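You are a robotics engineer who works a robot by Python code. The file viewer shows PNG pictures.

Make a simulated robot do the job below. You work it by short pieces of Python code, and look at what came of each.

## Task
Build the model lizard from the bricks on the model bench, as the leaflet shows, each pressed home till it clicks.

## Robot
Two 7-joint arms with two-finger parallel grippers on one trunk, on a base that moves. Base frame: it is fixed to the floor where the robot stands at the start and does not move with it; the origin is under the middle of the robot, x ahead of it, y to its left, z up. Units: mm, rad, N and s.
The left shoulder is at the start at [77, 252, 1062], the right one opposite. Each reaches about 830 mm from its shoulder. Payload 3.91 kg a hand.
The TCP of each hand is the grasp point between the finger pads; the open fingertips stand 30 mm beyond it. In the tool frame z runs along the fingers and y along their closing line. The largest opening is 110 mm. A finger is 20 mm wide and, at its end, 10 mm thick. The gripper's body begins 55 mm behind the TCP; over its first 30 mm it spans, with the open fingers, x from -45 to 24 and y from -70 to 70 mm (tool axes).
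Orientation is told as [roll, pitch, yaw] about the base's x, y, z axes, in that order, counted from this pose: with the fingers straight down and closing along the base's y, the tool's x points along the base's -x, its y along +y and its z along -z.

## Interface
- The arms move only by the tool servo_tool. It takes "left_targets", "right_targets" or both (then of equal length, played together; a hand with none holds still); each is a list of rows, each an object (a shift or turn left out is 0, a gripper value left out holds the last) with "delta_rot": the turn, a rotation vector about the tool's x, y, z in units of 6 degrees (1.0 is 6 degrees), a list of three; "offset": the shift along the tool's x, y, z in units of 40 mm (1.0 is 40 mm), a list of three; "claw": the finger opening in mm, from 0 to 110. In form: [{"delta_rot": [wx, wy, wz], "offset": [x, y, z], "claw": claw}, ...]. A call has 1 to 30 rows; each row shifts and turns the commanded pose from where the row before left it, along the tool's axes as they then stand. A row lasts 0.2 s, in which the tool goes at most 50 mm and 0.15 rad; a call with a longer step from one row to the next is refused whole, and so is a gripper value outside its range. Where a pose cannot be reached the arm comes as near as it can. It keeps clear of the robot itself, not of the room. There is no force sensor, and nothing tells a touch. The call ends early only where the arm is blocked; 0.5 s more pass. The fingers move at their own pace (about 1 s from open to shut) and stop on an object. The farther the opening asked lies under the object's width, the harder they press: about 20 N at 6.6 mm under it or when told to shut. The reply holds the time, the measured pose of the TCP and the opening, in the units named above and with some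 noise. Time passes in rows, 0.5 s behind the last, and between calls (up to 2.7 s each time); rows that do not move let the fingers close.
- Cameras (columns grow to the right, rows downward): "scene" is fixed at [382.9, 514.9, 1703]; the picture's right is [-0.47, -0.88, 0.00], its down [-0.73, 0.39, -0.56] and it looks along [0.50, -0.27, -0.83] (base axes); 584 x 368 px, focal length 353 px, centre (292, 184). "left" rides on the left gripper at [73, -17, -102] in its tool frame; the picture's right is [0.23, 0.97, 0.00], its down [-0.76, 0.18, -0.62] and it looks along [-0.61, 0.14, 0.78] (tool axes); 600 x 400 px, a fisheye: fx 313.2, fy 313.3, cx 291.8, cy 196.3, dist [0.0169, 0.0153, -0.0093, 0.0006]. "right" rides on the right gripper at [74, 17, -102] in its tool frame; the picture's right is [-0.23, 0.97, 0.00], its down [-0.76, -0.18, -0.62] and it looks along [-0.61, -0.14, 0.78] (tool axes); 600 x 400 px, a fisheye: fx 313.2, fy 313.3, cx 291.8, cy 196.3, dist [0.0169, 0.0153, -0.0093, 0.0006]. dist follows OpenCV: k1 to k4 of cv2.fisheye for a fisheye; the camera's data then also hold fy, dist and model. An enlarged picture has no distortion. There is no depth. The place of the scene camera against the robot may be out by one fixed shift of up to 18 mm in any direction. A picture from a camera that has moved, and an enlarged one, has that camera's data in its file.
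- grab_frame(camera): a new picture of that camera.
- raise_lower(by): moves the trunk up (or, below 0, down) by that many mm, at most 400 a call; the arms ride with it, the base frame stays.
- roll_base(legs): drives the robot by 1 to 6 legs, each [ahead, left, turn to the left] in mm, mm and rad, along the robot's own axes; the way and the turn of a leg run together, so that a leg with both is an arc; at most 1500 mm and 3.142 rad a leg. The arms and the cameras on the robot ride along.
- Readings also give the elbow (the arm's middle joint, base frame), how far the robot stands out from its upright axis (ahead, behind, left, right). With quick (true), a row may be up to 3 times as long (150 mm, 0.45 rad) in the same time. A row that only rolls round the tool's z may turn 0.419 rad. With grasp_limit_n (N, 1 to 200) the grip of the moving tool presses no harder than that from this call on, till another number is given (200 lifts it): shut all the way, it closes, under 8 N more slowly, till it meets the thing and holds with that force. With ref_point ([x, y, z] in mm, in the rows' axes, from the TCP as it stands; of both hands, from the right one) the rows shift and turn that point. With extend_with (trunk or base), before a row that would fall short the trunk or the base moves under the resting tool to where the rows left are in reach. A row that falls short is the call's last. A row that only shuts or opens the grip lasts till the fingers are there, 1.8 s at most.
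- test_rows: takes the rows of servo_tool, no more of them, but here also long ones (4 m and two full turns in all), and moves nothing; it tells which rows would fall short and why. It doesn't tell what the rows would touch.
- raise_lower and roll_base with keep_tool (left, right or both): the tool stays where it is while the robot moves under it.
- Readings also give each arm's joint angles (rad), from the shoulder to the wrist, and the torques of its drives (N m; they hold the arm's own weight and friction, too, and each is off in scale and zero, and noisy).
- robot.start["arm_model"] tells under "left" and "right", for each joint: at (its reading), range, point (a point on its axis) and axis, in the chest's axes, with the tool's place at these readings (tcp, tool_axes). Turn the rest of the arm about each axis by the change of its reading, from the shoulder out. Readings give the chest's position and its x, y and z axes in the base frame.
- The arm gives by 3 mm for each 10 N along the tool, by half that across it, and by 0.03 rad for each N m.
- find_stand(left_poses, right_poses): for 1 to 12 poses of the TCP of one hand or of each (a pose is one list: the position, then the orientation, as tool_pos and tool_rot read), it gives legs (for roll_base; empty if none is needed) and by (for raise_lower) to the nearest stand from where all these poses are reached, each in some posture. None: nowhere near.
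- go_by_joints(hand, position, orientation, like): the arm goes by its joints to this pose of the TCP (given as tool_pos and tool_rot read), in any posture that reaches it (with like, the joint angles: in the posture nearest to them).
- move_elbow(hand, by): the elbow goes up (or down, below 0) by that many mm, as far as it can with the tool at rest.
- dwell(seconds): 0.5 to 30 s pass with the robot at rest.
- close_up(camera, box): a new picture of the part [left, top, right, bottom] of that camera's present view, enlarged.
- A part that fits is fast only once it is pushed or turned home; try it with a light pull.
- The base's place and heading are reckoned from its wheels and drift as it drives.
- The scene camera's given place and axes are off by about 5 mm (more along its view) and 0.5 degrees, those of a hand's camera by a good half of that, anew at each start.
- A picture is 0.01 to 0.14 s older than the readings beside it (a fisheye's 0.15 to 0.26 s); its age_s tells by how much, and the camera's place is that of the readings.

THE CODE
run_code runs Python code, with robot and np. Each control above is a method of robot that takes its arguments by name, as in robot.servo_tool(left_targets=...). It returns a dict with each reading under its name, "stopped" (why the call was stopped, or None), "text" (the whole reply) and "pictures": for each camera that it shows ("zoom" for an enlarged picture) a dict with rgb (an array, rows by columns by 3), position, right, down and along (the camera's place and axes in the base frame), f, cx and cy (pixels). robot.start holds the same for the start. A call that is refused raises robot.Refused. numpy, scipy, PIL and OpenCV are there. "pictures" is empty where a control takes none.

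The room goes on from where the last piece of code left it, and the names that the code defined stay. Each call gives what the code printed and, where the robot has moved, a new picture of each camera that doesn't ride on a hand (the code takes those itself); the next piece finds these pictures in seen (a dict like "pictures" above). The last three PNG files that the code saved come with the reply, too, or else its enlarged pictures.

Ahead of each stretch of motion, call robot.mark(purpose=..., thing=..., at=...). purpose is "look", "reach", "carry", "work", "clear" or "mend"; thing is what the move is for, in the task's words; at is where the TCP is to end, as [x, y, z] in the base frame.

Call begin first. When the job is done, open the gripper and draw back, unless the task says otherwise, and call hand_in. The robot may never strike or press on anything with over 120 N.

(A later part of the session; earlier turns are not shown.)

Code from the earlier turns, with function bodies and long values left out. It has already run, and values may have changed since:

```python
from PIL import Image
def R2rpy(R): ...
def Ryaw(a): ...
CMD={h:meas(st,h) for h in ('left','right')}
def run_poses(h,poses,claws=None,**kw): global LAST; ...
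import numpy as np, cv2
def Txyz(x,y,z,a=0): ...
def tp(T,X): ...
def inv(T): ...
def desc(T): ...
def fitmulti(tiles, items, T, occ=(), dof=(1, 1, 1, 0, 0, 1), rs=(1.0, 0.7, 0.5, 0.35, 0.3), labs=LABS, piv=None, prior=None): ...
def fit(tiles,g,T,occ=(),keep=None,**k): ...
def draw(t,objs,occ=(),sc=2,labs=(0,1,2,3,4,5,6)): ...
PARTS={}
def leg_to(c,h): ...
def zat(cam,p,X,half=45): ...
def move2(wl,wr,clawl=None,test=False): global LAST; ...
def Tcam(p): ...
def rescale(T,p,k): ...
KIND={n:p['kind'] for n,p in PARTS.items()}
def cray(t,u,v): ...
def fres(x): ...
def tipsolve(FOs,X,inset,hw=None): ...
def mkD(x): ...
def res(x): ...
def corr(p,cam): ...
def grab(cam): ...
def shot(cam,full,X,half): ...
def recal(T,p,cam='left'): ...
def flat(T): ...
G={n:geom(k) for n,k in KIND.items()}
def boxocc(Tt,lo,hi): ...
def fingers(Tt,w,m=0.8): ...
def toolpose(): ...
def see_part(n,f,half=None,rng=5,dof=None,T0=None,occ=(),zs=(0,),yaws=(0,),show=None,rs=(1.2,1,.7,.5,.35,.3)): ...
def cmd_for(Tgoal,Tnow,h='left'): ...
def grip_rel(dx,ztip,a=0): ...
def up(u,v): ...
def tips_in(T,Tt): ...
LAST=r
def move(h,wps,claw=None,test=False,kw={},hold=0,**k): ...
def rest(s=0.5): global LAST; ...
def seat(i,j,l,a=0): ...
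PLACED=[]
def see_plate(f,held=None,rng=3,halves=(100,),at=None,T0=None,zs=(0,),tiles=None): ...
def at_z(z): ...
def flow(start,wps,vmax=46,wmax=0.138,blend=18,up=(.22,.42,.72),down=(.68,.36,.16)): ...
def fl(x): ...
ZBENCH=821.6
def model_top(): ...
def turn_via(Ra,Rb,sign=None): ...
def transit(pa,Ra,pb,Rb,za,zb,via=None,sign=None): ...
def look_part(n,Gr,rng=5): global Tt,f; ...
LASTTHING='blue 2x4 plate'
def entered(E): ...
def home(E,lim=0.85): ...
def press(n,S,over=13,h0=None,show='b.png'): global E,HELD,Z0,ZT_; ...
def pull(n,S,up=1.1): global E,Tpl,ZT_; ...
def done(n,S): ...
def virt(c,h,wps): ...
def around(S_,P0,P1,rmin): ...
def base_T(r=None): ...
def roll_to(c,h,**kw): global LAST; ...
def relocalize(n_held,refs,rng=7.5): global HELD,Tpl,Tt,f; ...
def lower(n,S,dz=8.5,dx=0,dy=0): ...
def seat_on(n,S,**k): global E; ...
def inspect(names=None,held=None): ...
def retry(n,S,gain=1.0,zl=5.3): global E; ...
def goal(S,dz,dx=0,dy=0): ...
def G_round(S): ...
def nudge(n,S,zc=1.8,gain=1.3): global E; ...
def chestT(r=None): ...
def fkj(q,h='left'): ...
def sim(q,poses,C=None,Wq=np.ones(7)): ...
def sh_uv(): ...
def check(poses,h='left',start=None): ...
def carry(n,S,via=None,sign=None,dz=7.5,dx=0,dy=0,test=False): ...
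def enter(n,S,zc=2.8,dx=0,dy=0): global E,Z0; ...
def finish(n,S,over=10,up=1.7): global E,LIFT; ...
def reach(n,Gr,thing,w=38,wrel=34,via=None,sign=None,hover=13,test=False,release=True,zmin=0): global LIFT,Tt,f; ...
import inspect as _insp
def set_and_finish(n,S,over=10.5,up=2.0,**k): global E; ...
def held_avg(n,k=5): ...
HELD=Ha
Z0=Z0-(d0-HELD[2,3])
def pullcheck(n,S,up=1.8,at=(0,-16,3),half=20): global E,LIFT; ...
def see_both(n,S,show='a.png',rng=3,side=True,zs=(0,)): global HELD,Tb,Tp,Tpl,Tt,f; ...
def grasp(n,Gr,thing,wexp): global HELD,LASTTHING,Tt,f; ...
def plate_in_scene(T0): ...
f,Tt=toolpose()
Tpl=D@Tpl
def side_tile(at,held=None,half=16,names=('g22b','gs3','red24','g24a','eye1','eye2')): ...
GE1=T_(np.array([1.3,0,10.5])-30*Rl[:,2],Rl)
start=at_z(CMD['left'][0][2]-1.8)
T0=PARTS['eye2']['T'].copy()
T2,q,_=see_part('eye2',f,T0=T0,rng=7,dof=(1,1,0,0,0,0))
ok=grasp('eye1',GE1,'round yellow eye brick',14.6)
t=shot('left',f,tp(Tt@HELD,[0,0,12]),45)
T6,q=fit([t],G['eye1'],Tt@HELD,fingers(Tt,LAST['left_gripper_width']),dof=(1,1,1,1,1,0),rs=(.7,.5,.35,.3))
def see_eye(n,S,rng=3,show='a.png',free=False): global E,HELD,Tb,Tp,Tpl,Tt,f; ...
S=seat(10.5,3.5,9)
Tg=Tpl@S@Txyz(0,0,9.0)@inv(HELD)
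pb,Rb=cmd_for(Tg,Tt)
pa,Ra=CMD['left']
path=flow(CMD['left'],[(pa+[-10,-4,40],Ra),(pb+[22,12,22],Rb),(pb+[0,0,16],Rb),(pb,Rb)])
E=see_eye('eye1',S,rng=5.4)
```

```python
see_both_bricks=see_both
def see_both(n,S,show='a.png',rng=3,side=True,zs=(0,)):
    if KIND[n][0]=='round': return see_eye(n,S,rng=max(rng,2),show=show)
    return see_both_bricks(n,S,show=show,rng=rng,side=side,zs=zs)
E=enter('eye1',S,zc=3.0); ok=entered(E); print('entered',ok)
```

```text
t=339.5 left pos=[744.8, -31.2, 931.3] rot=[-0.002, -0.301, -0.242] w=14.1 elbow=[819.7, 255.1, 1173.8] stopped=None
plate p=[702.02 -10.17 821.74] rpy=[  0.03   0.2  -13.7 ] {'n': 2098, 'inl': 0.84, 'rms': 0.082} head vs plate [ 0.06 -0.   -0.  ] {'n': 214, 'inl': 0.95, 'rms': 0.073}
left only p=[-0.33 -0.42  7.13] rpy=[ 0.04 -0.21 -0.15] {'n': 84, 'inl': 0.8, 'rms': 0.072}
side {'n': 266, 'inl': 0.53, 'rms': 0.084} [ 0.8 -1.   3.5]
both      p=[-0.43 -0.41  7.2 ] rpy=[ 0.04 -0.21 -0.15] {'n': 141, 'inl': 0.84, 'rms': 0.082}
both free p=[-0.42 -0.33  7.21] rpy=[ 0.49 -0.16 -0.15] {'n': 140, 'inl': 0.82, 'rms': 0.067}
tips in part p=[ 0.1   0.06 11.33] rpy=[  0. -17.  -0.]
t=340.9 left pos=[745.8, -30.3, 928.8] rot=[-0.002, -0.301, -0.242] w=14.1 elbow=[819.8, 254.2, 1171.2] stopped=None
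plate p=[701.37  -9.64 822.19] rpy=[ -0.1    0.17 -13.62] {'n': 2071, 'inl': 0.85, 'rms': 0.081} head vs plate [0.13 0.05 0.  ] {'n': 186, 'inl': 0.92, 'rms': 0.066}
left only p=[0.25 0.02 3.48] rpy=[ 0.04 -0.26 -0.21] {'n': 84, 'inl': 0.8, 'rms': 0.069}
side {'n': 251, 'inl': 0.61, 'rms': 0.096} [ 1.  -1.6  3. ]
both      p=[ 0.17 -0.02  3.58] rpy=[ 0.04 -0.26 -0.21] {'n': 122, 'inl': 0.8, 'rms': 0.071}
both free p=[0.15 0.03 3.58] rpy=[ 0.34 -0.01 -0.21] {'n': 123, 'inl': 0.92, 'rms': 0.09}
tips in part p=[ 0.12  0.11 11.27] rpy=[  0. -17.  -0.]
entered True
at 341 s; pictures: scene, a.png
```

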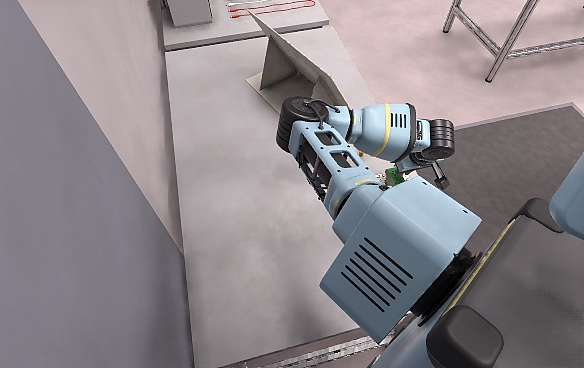

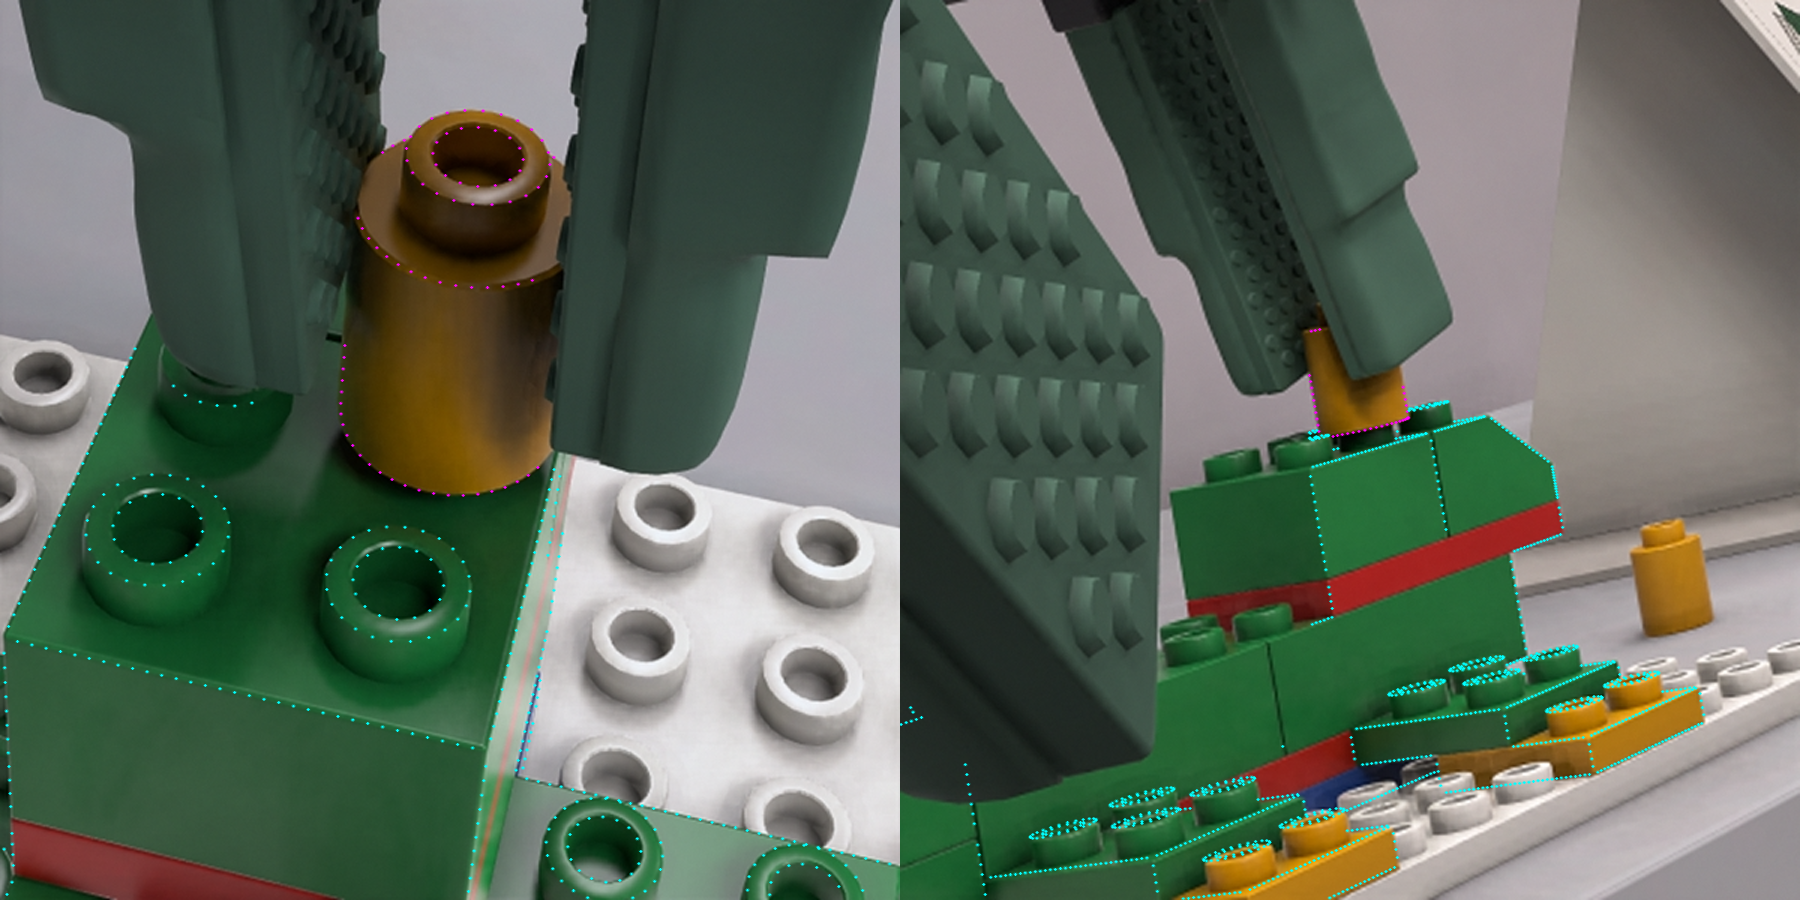

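```python
E=press('eye1',S,over=3.8); print(home(E), Z0, CMD['left'][0], LAST['left_tool_pos'])
```

```text
t=342.4 left pos=[745.8, -30.3, 924.0] rot=[-0.002, -0.304, -0.242] w=14.1 elbow=[820.2, 256.4, 1172.1] stopped=None
plate p=[701.91  -9.21 823.11] rpy=[ -0.1    0.21 -13.64] {'n': 2053, 'inl': 0.85, 'rms': 0.079} head vs plate [ 0.09 -0.01  0.  ] {'n': 171, 'inl': 0.92, 'rms': 0.07}
left only p=[0.02 0.04 0.39] rpy=[-0.   -0.53 -0.15] {'n': 85, 'inl': 0.85, 'rms': 0.085}
side {'n': 247, 'inl': 0.6, 'rms': 0.09} [ 1.  -1.6  2. ]
both      p=[ 0.2  -0.02  0.37] rpy=[-0.   -0.53 -0.15] {'n': 84, 'inl': 0.85, 'rms': 0.118}
both free p=[ 0.27  0.2  -0.01] rpy=[ 0.39  0.28 -0.14] {'n': 82, 'inl': 0.8, 'rms': 0.087}
tips in part p=[ 0.18  0.12 11.03] rpy=[  0. -17.  -0.]
torques [8.71, 5.29, 5.56, 1.01, 0.55, 0.33, 0.09]
False 924.7551894306966 [745.28312112 -30.62104119 921.20515031] [745.8, -30.3, 924.0]
at 343 s; pictures: scene, b.png
```

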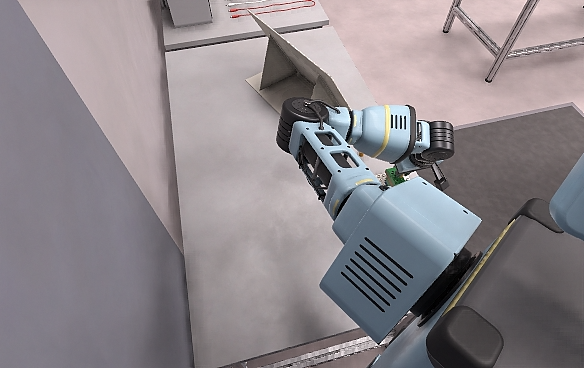

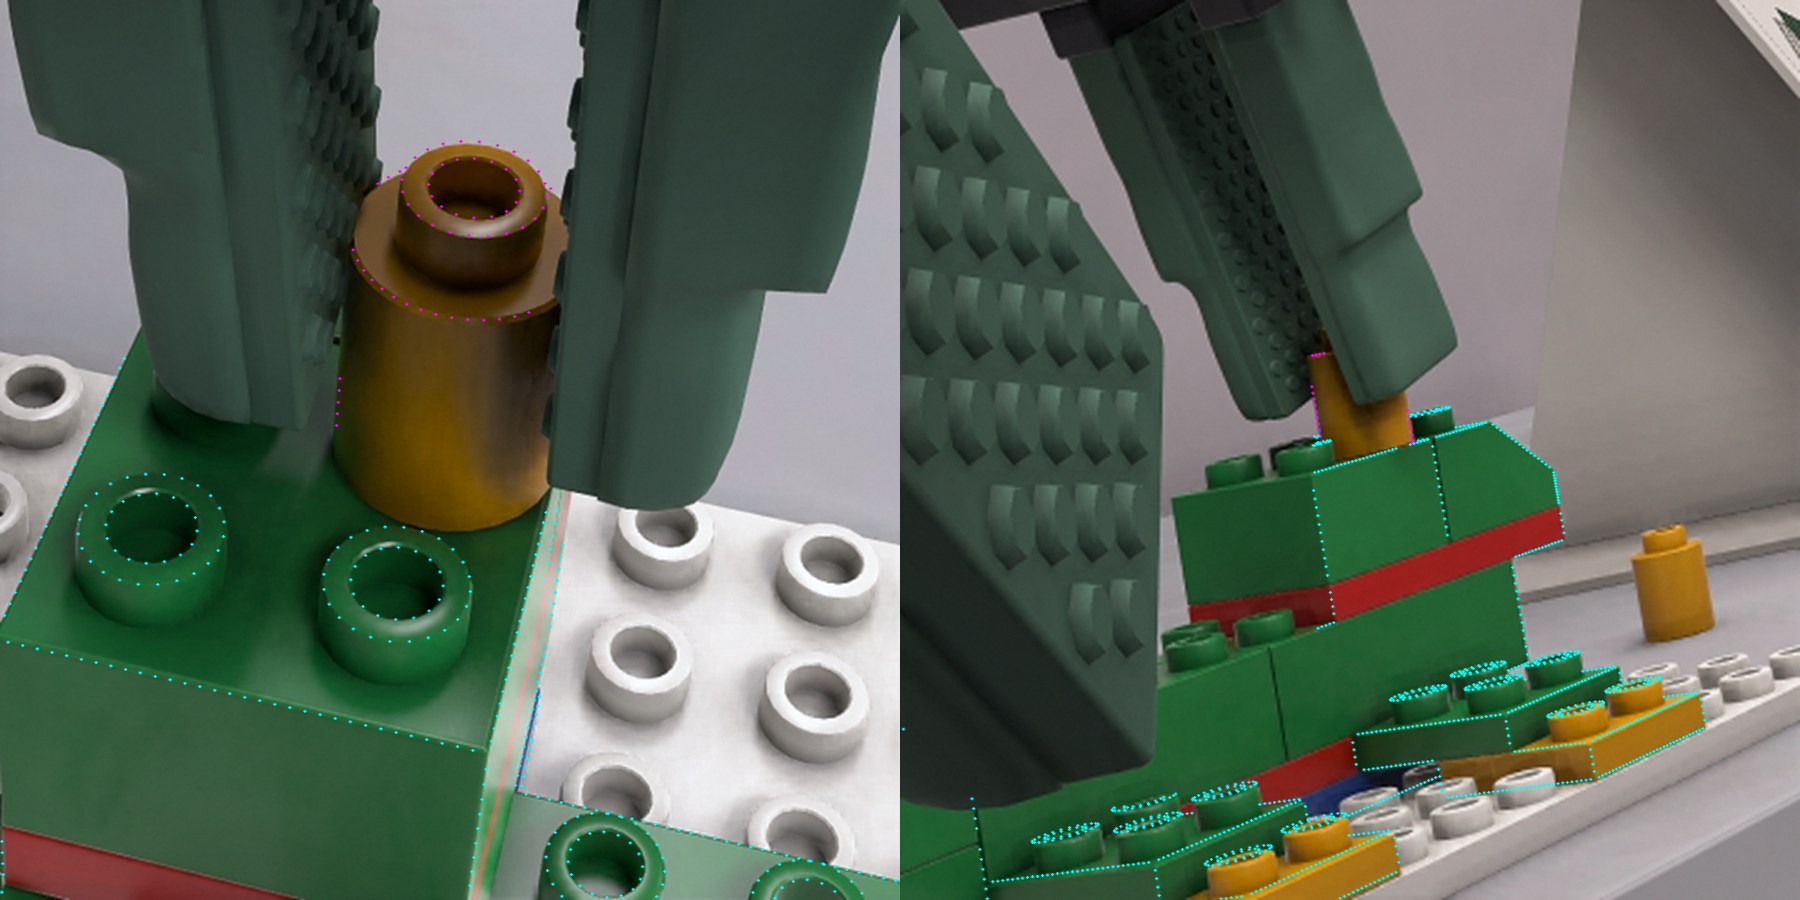

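```python
pullcheck('eye1',S,up=1.3,at=(10,-20,-25),half=22); print(LAST['left_tool_pos'],CMD['left'][0])
```

```text
t=343.7 left pos=[745.7, -30.2, 924.5] rot=[0.0, -0.297, -0.241] w=14.1 elbow=[818.9, 254.7, 1167.9] stopped=None
plate p=[702.15  -9.41 822.72] rpy=[ -0.03  -0.15 -13.62] {'n': 2061, 'inl': 0.86, 'rms': 0.082} head vs plate [0.14 0.05 0.  ] {'n': 170, 'inl': 0.9, 'rms': 0.064}
left only p=[-0.01  0.04  0.48] rpy=[ 0.05  0.02 -0.2 ] {'n': 85, 'inl': 0.87, 'rms': 0.083}
side {'n': 238, 'inl': 0.6, 'rms': 0.082} [ 1.  -1.5  2.6]
both      p=[0.32 0.06 0.26] rpy=[ 0.05  0.02 -0.2 ] {'n': 82, 'inl': 0.74, 'rms': 0.092}
both free p=[0.26 0.21 0.  ] rpy=[ 0.35  0.96 -0.2 ] {'n': 82, 'inl': 0.84, 'rms': 0.089}
tips in part p=[ 0.08  0.07 11.16] rpy=[  0. -17.   0.]
lift 0.9 True
[746.9, -29.6, 926.1] [745.28312112 -30.62104119 925.75518943]
at 344 s; pictures: scene, a.png, b.png
```

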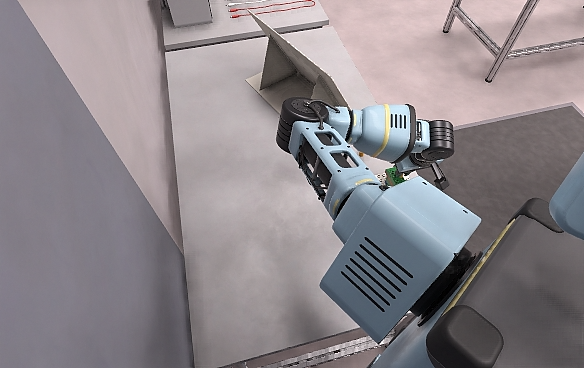

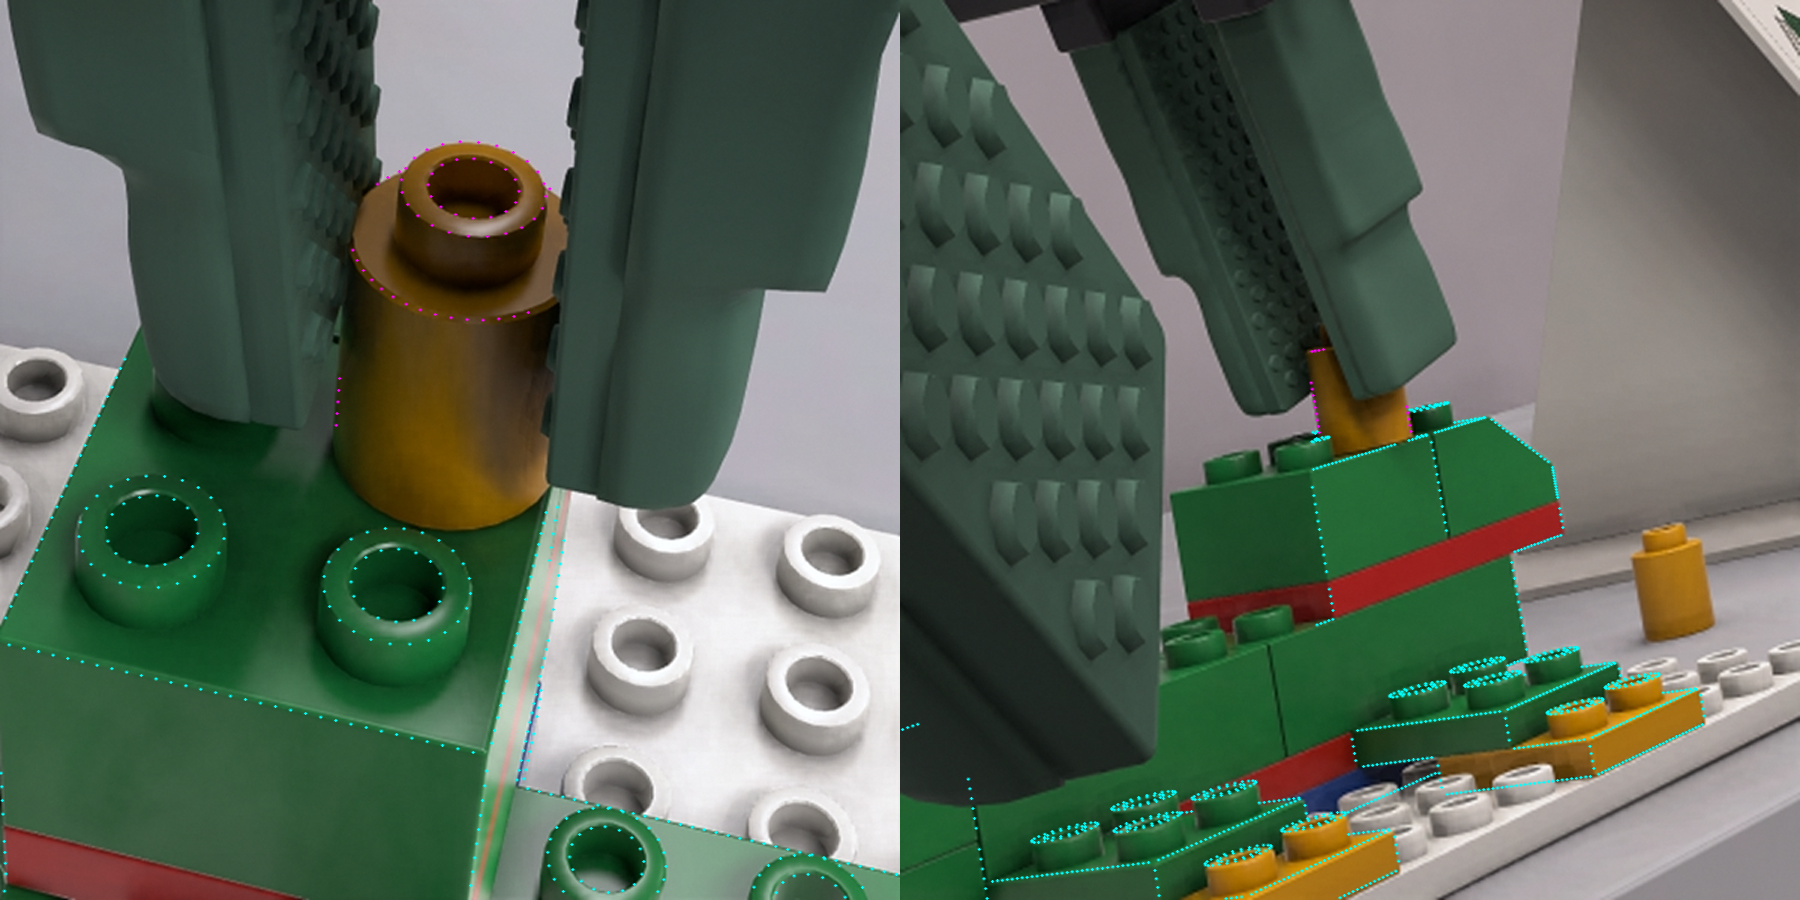

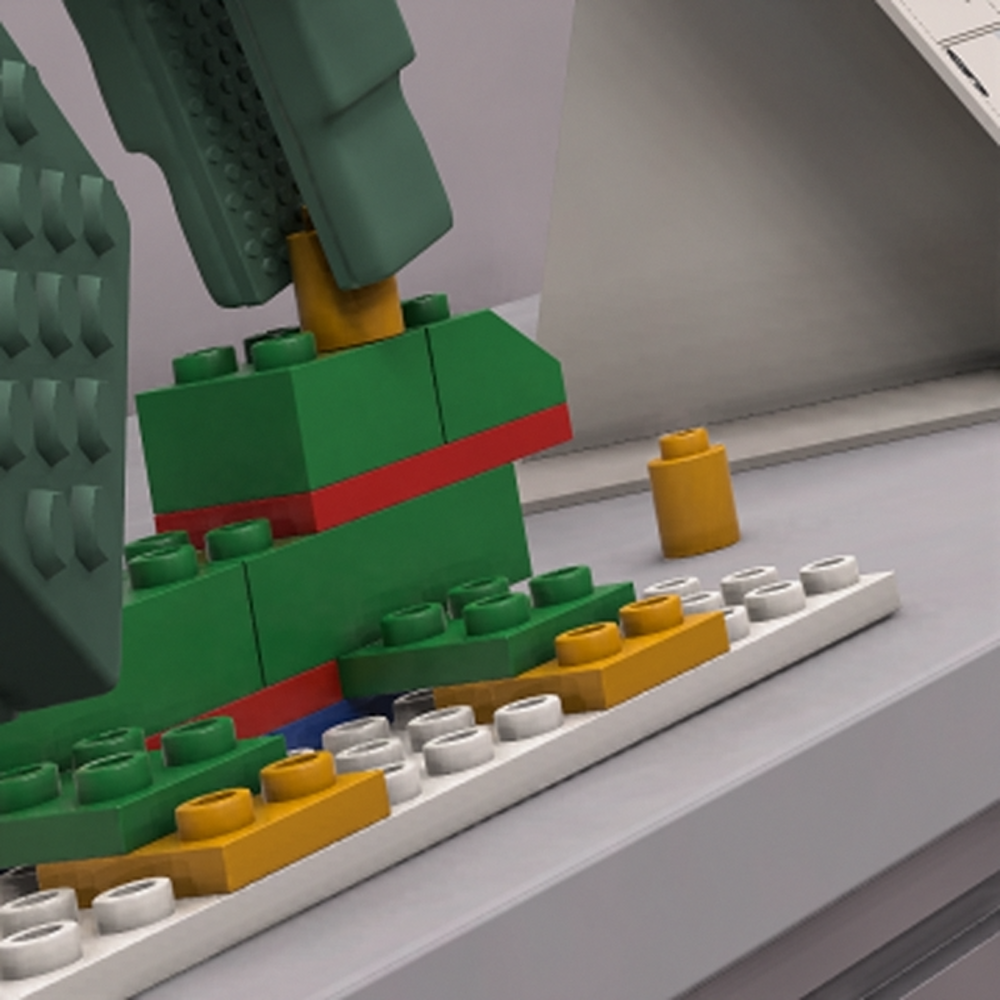

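```python
done('eye1',S); LIFT=0
GE2=grip_rel(-1.0,10.3)
PARTS['eye2']['T']=Txyz(PARTS['eye2']['T'][0,3]+1,PARTS['eye2']['T'][1,3],ZBENCH+0.7,np.radians(-22))
Tg=PARTS['eye2']['T']@GE2; pb=Tg[:3,3]+[0,0,16]; Rb=Tg[:3,:3]
start=CMD['left']; A=start[0]+[3,0,34]; B=pb+[-16,-2,40]
path=flow(start,[(A,start[1]),(B,Rb),(pb,Rb)]); check(path)
print(np.array([p for p,_ in path]).round())
o=sim(LAST['left_joint angles'],path)
def segd(a,b,c,d):
    s=np.linspace(0,1,30)[:,None]; return np.linalg.norm((a+s*(b-a))[:,None]-(c+s*(d-c))[None],axis=2).min()
L0,L1=np.array([1031,-80,825.]),np.array([1008,66,1091.]); dm=[]
for q_,e in o:
    T_1,_,pts=fkj(q_); P=tp(chestT(),np.array(pts)); w=P[5]; dm.append((segd(e,w,L0,L1),segd(w,(chestT()@T_1)[:3,3],L0,L1)))
print('forearm, hand axis to leaflet edge',np.min(dm,0))
assert np.min(dm)>100
robot.mark(purpose='clear',thing=LASTTHING,at=fl(start[0])); run_poses('left',[start],[27])
robot.mark(purpose='reach',thing='round yellow eye brick',at=fl(Tg[:3,3]))
r=run_poses('left',path,[None]*3+[34]*(len(path)-3)); rest()
ok=look_part('eye2',GE2,rng=6); print(ok)
Image.fromarray(np.asarray(grab('right')['rgb'])[::-1,::-1][120:360,130:400]).resize((1080,960),Image.BICUBIC).save('b.png')
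```

```text
elbow v max 424.0 q end [ 1.15  1.27 -1.26  1.35  1.45 -1.24  0.99]
[[746. -31. 936.]
 [753. -30. 954.]
 [785. -27. 949.]
 [830. -23. 936.]
 [876. -18. 923.]
 [898. -16. 901.]
 [904. -15. 886.]
 [907. -15. 879.]]
forearm, hand axis to leaflet edge [119.06309987 112.30246897]
t=344.8 left pos=[746.3, -30.2, 926.6] rot=[-0.002, -0.299, -0.241] w=27.3 elbow=[818.9, 254.7, 1167.9] stopped=None
t=346.8 left pos=[908.8, -13.2, 878.9] rot=[0.001, 0.001, -0.384] w=34.5 elbow=[821.8, 264.3, 1173.2] stopped=None
eye2 p=[909.02 -15.57 823.26] rpy=[  0.   0. -22.] {'n': 144, 'inl': 0.83, 'rms': 0.106} moved [ 1.  -0.5  1.7]
tips in part p=[-2.31  4.38 26.24] rpy=[ 0.16  0.07 -0.02]
True
at 347 s; pictures: scene, a.png, b.png
```

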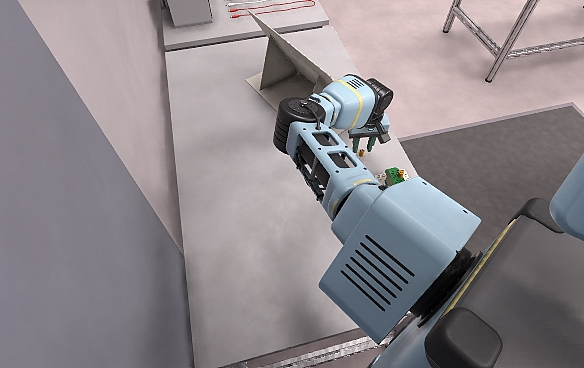

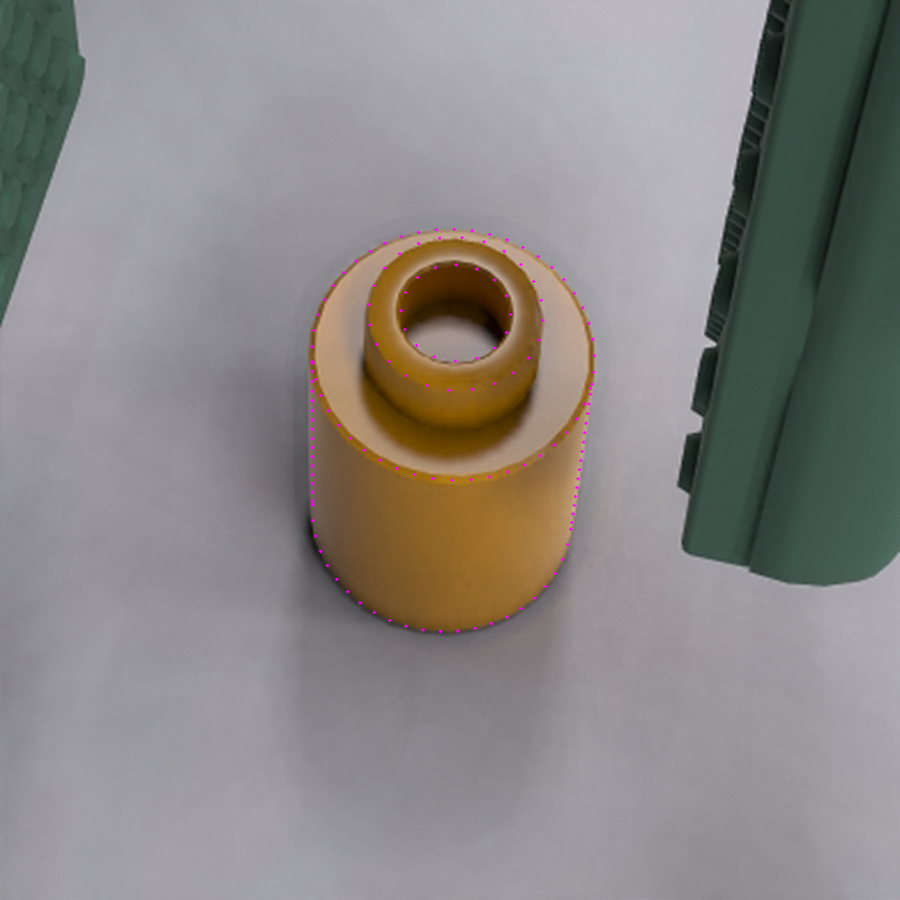

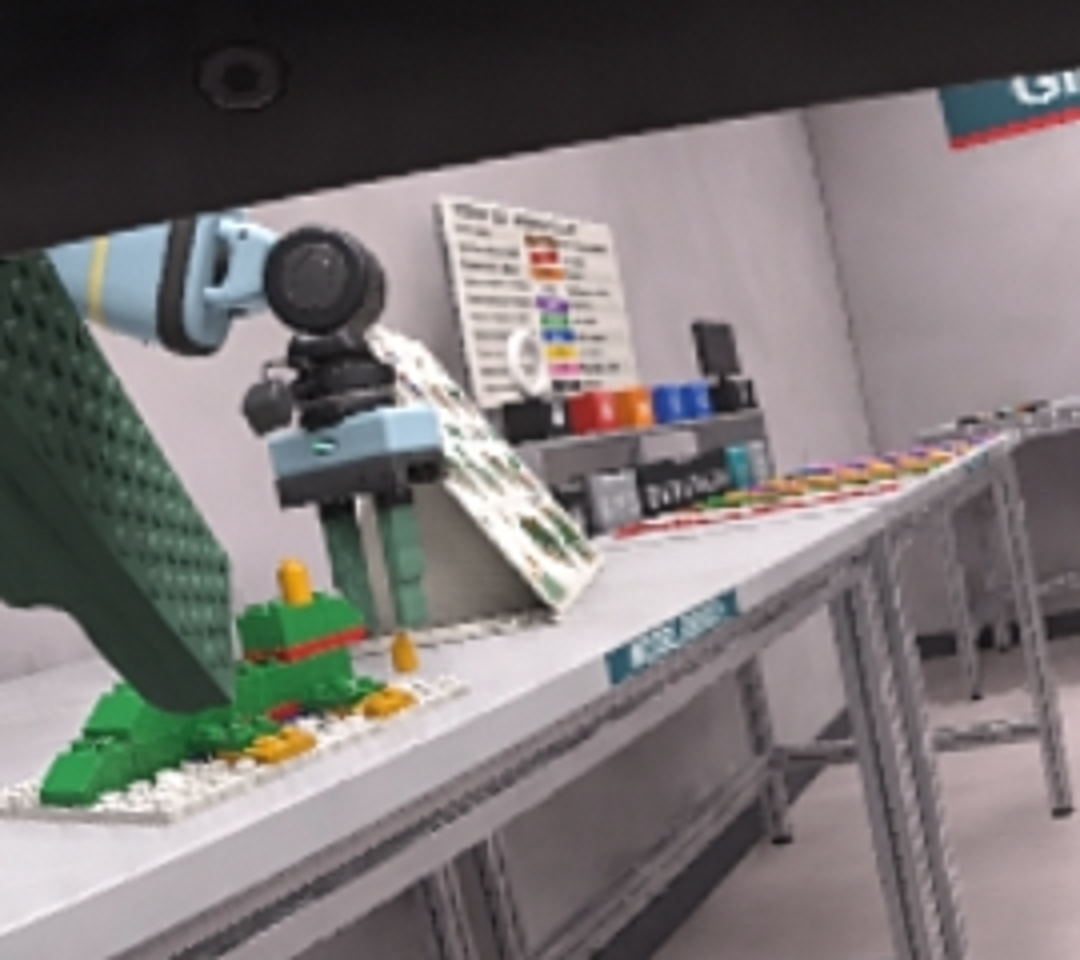

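```python
ok=grasp('eye2',GE2,'round yellow eye brick',14.4); print(ok)
S=seat(10.5,4.5,9,-np.pi/2)
if ok:
    Tg=Tpl@S@Txyz(-5.0,0,9.0)@inv(HELD); pb,Rb=cmd_for(Tg,Tt); pa,Ra=CMD['left']; jd=Tpl[:3,1]
    Rb=Ryaw(R2rpy(Rb)[2])
    path=flow(CMD['left'],[(pa+[-10,0,45],Ra),(pb+8*jd+[12,0,32],Rb),(pb+2*jd+[0,0,16],Rb),(pb,Rb)]); check(path)
    print(np.array([np.r_[p,np.degrees(R2rpy(R)[2])] for p,R in path]).round())
    robot.mark(purpose='carry',thing=LASTTHING,at=fl(pb))
    r=run_poses('left',path); rest(); E=see_eye('eye2',S,rng=5.4)
```

```text
t=348.8 left pos=[907.6, -18.9, 861.9] rot=[0.001, 0.001, -0.384] w=14.6 elbow=[816.9, 254.4, 1163.4] stopped=None
tips in part p=[-0.96  0.18 11.01] rpy=[0. 0. 0.] {'n': 98, 'inl': 0.85, 'rms': 0.105}
True
elbow v max 435.0 q end [ 1.2   1.34 -1.27  1.93  1.36 -1.37  0.08]
[[ 904.  -19.  873.  -22.]
 [ 900.  -19.  893.  -22.]
 [ 890.  -18.  909.  -25.]
 [ 879.  -17.  916.  -34.]
 [ 866.  -15.  922.  -42.]
 [ 854.  -14.  928.  -50.]
 [ 841.  -12.  934.  -58.]
 [ 829.  -11.  940.  -67.]
 [ 817.   -9.  946.  -75.]
 [ 804.   -7.  952.  -83.]
 [ 792.   -6.  958.  -91.]
 [ 780.   -5.  962.  -99.]
 [ 767.   -7.  957. -104.]
 [ 759.  -10.  942. -104.]
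 [ 759.  -11.  935. -104.]]
t=352.1 left pos=[759.9, -10.4, 934.6] rot=[-0.006, -0.003, -1.807] w=14.6 elbow=[823.2, 281.0, 1195.2] stopped=None
plate p=[703.14  -9.2  823.44] rpy=[  0.14   0.16 -13.63] {'n': 2464, 'inl': 0.78, 'rms': 0.092} head vs plate [ 0.13 -0.05  0.  ] {'n': 186, 'inl': 0.94, 'rms': 0.084}
left only p=[-4.08 -1.24  9.67] rpy=[ 0.09 -0.23  0.1 ] {'n': 106, 'inl': 0.86, 'rms': 0.087}
side {'n': 350, 'inl': 0.55, 'rms': 0.107} [ 0.7 -1.   1.5]
both      p=[-3.62 -1.1   8.88] rpy=[ 0.09 -0.23  0.1 ] {'n': 110, 'inl': 0.81, 'rms': 0.081}
both free p=[-3.92 -1.27  9.04] rpy=[-0.28  0.83  0.1 ] {'n': 124, 'inl': 0.84, 'rms': 0.086}
tips in part p=[-1.11  0.14 11.33] rpy=[0. 0. 0.]
at 353 s; pictures: scene, b.png, a.png
```

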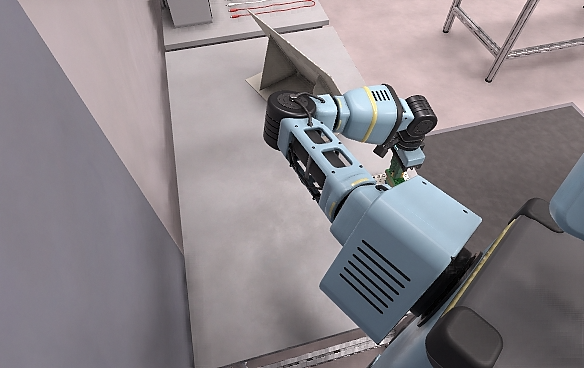

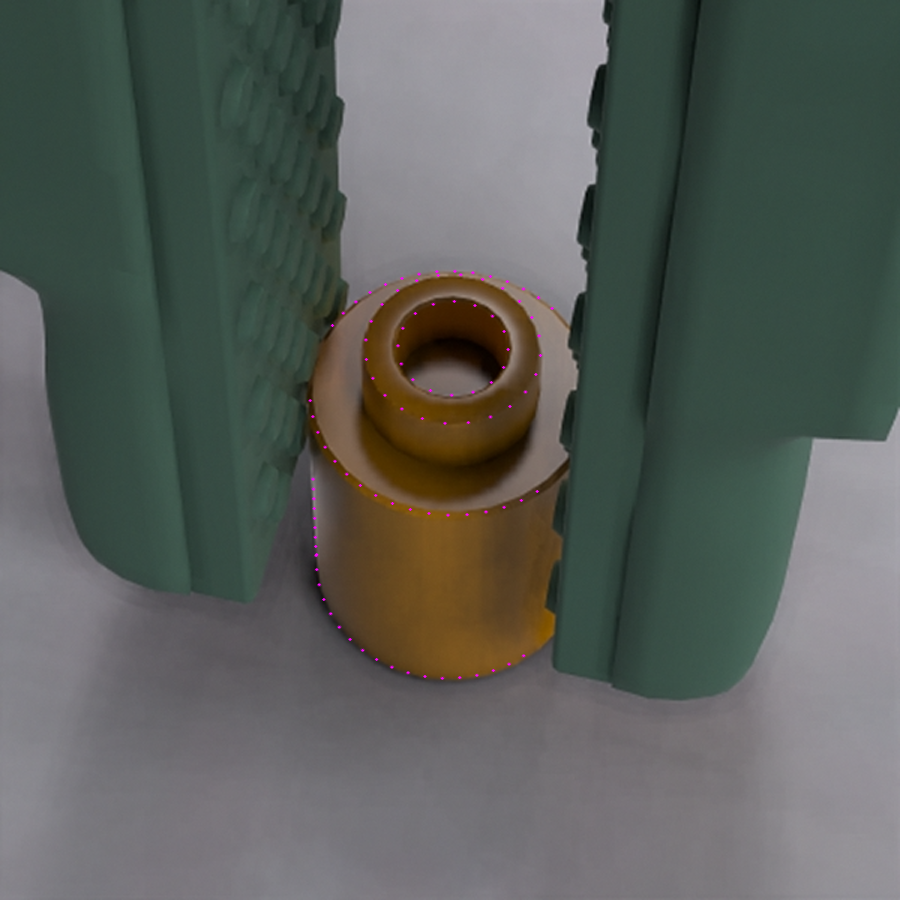

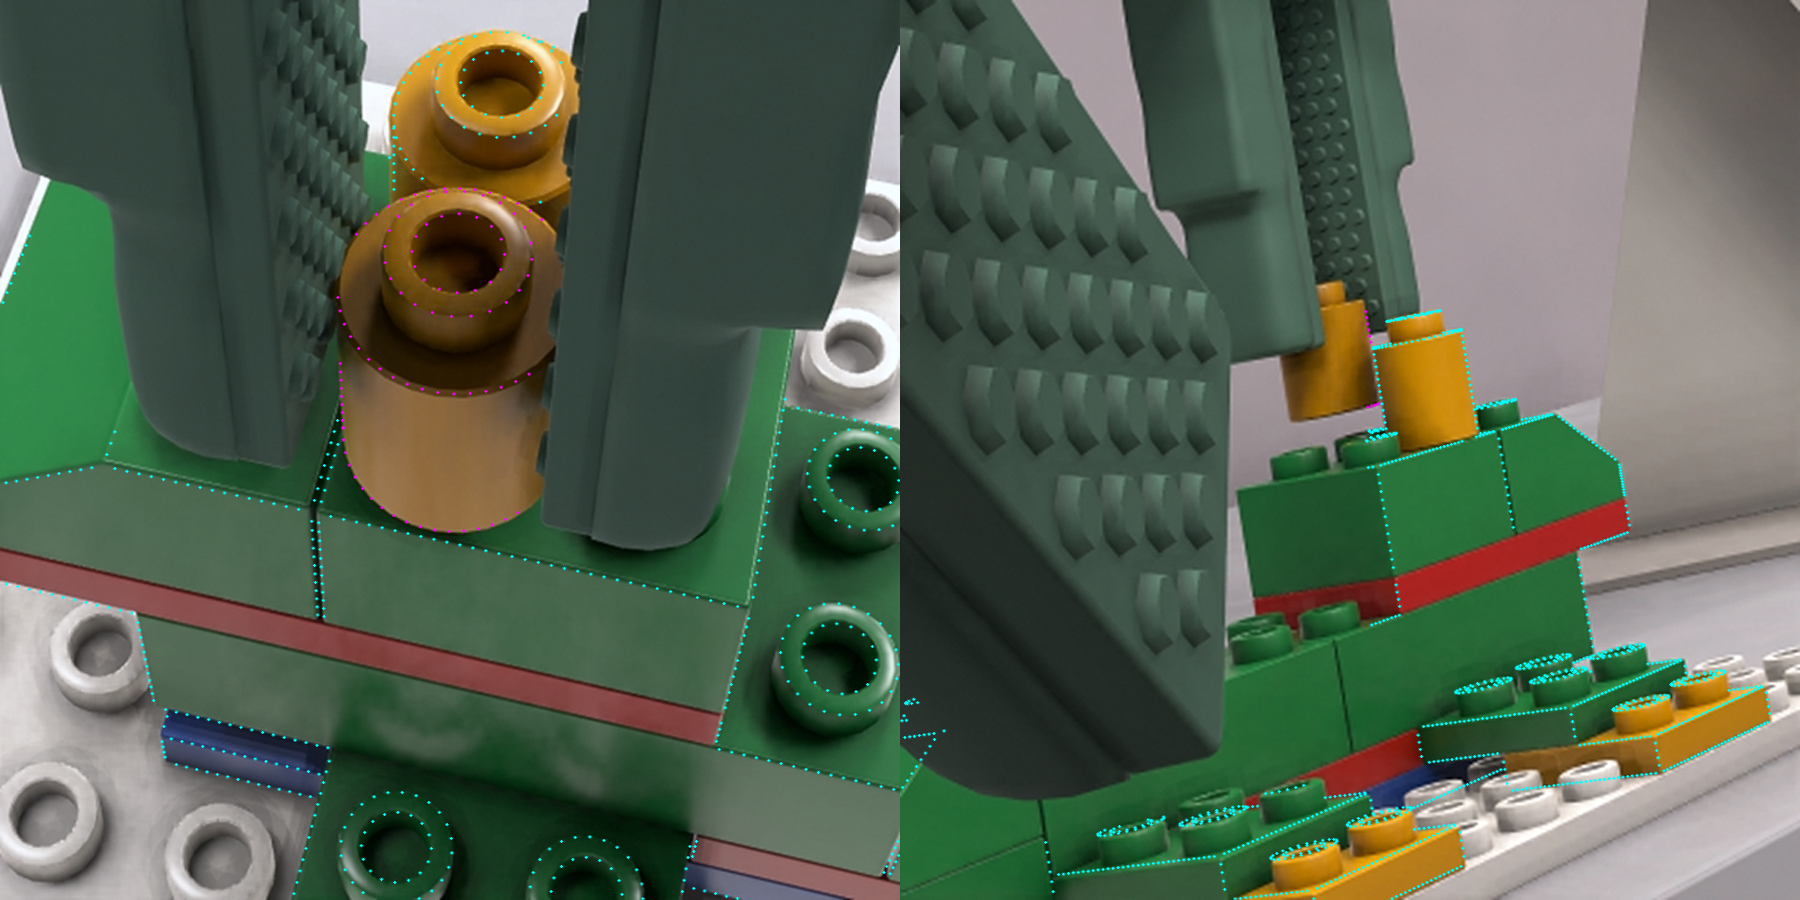

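```python
s_=_insp.getsource(see_eye).replace("occ=oc+fingers(grab('right')['tool'],110.)+","occ=oc+").replace("occ[:-0 or None][:10]","oc")
exec(s_)
for k in range(2): E=see_eye('eye2',S,rng=2)
```

```text
plate p=[703.14  -9.2  823.44] rpy=[  0.14   0.16 -13.63] {'n': 2465, 'inl': 0.78, 'rms': 0.092} head vs plate [ 0.13 -0.06  0.  ] {'n': 185, 'inl': 0.94, 'rms': 0.084}
left only p=[-4.14 -1.27  9.73] rpy=[ 0.09 -0.22  0.11] {'n': 106, 'inl': 0.87, 'rms': 0.084}
side {'n': 350, 'inl': 0.55, 'rms': 0.107} [ 0.7 -1.1  1.5]
both      p=[-3.76 -1.18  9.01] rpy=[ 0.09 -0.22  0.11] {'n': 178, 'inl': 0.79, 'rms': 0.1}
both free p=[-3.93 -1.26  9.04] rpy=[-0.1   0.87  0.1 ] {'n': 179, 'inl': 0.83, 'rms': 0.093}
tips in part p=[-0.96  0.22 11.2 ] rpy=[0. 0. 0.]
plate p=[703.14  -9.2  823.44] rpy=[  0.14   0.16 -13.63] {'n': 2465, 'inl': 0.78, 'rms': 0.092} head vs plate [ 0.14 -0.06  0.  ] {'n': 184, 'inl': 0.93, 'rms': 0.083}
left only p=[-4.15 -1.24  9.76] rpy=[ 0.08 -0.22  0.1 ] {'n': 106, 'inl': 0.86, 'rms': 0.085}
side {'n': 350, 'inl': 0.54, 'rms': 0.105} [ 0.7 -1.1  1.5]
both      p=[-3.74 -1.15  8.99] rpy=[ 0.08 -0.22  0.1 ] {'n': 169, 'inl': 0.79, 'rms': 0.102}
both free p=[-3.91 -1.24  9.03] rpy=[-0.14  0.75  0.1 ] {'n': 175, 'inl': 0.81, 'rms': 0.094}
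tips in part p=[-0.99  0.19 11.22] rpy=[0. 0. 0.]
at 353 s; pictures: a.png
```

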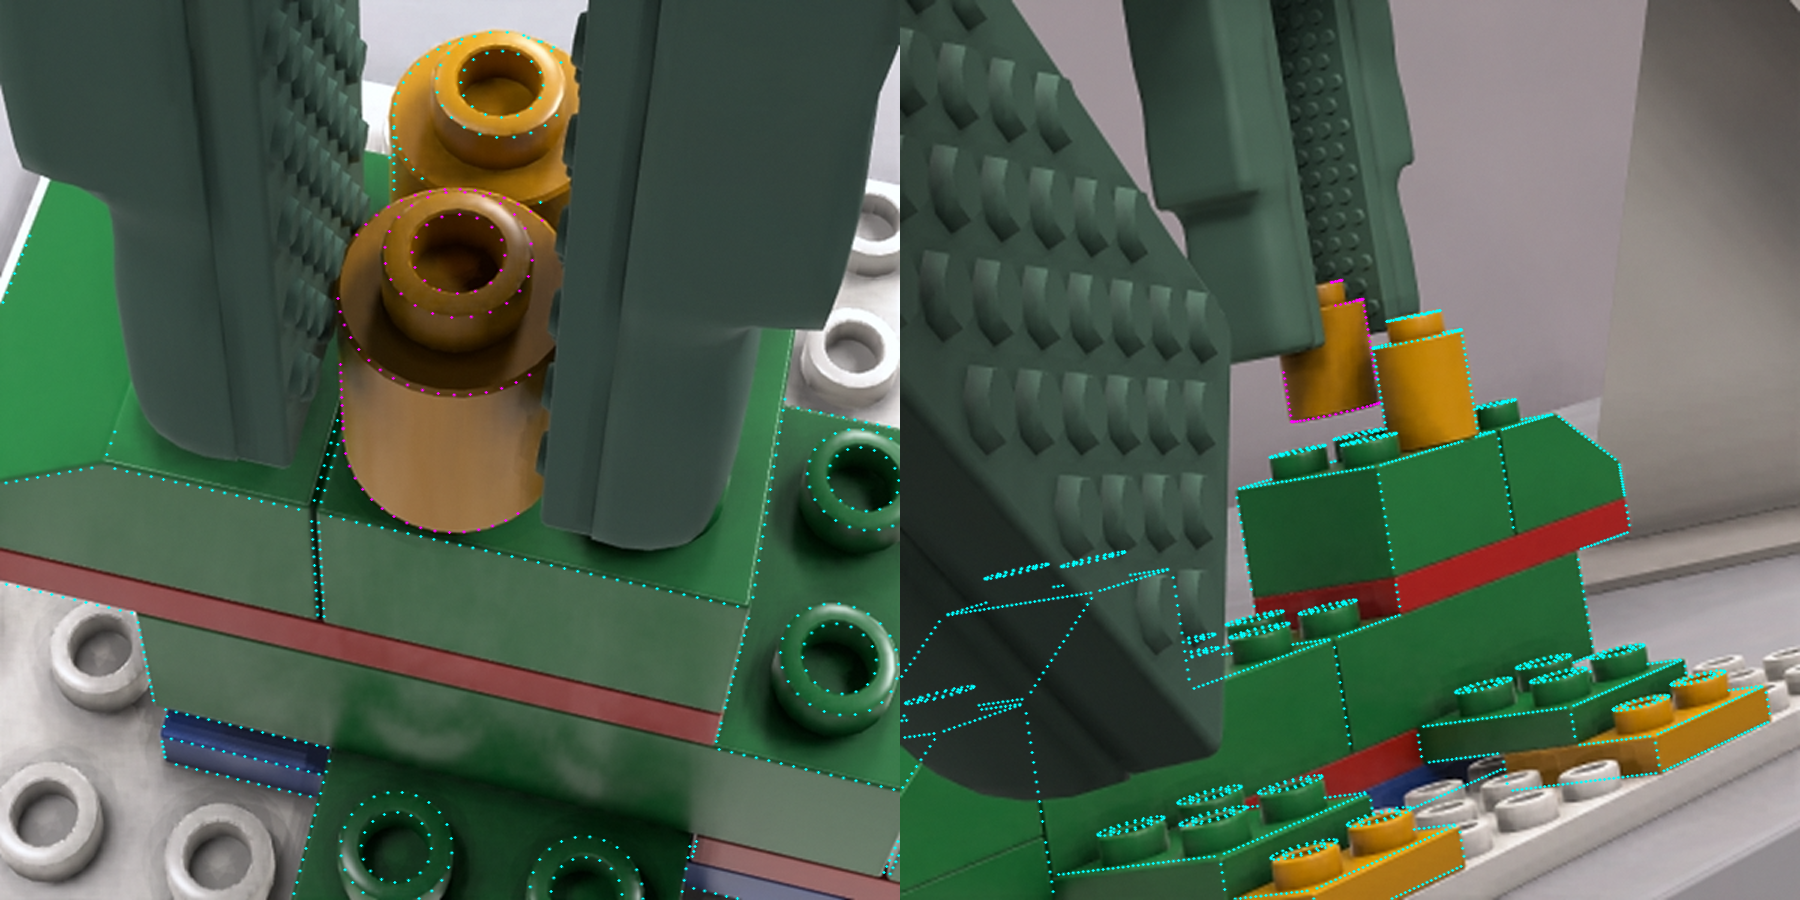

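```python
p,R=goal(S,7.2,-0.6,0); robot.mark(purpose='carry',thing=LASTTHING,at=fl(p))
run_poses('left',[(p,R)]); rest(); E=see_eye('eye2',S,rng=2,show=None)
if np.hypot(E[0,3],E[1,3])<1.5:
    z=max(E[2,3],5.2); pa,R=goal(S,min(z-.3,(z+6.4)/2)); pb,_=goal(S,5.0); pc,_=goal(S,3.0); Z0=pc[2]-3.0
    robot.mark(purpose='work',thing=LASTTHING,at=fl(goal(S,0)[0]))
    run_poses('left',[(pa,R),(pb,R),(pc,R)]); rest(); E=see_eye('eye2',S,rng=2); print('entered',entered(E))
```

```text
t=353.2 left pos=[760.3, -13.7, 933.2] rot=[-0.004, -0.003, -1.807] w=14.6 elbow=[824.2, 283.4, 1190.5] stopped=None
plate p=[703.58  -9.08 822.37] rpy=[  0.17   0.32 -13.59] {'n': 2399, 'inl': 0.77, 'rms': 0.092} head vs plate [ 0.08 -0.03  0.  ] {'n': 195, 'inl': 0.95, 'rms': 0.075}
left only p=[-1.17 -0.22  7.41] rpy=[ 0.1  -0.24  0.12] {'n': 106, 'inl': 0.84, 'rms': 0.087}
side {'n': 341, 'inl': 0.53, 'rms': 0.109} [ 0.6 -0.8  2.8]
both      p=[-0.8  -0.12  6.66] rpy=[ 0.1  -0.24  0.12] {'n': 153, 'inl': 0.78, 'rms': 0.105}
both free p=[-0.97 -0.23  6.74] rpy=[-0.19  0.63  0.11] {'n': 157, 'inl': 0.8, 'rms': 0.099}
tips in part p=[-1.03  0.18 11.31] rpy=[ 0.  0. -0.]
t=354.5 left pos=[759.5, -13.6, 930.6] rot=[0.0, -0.003, -1.807] w=14.6 elbow=[825.3, 279.3, 1191.1] stopped=None
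plate p=[702.84  -8.46 822.81] rpy=[  0.21   0.2  -13.69] {'n': 2363, 'inl': 0.79, 'rms': 0.094} head vs plate [ 0.12 -0.06  0.  ] {'n': 191, 'inl': 0.96, 'rms': 0.082}
left only p=[-0.37  0.21  4.63] rpy=[ 0.14 -0.23  0.13] {'n': 106, 'inl': 0.85, 'rms': 0.09}
side {'n': 332, 'inl': 0.52, 'rms': 0.099} [ 0.9 -1.4  2.3]
both      p=[0.01 0.31 3.93] rpy=[ 0.14 -0.23  0.13] {'n': 129, 'inl': 0.77, 'rms': 0.091}
both free p=[-0.15  0.18  3.96] rpy=[-0.26  0.65  0.13] {'n': 129, 'inl': 0.89, 'rms': 0.094}
tips in part p=[-1.02  0.15 11.17] rpy=[0. 0. 0.]
entered True
at 355 s; pictures: scene, a.png
```

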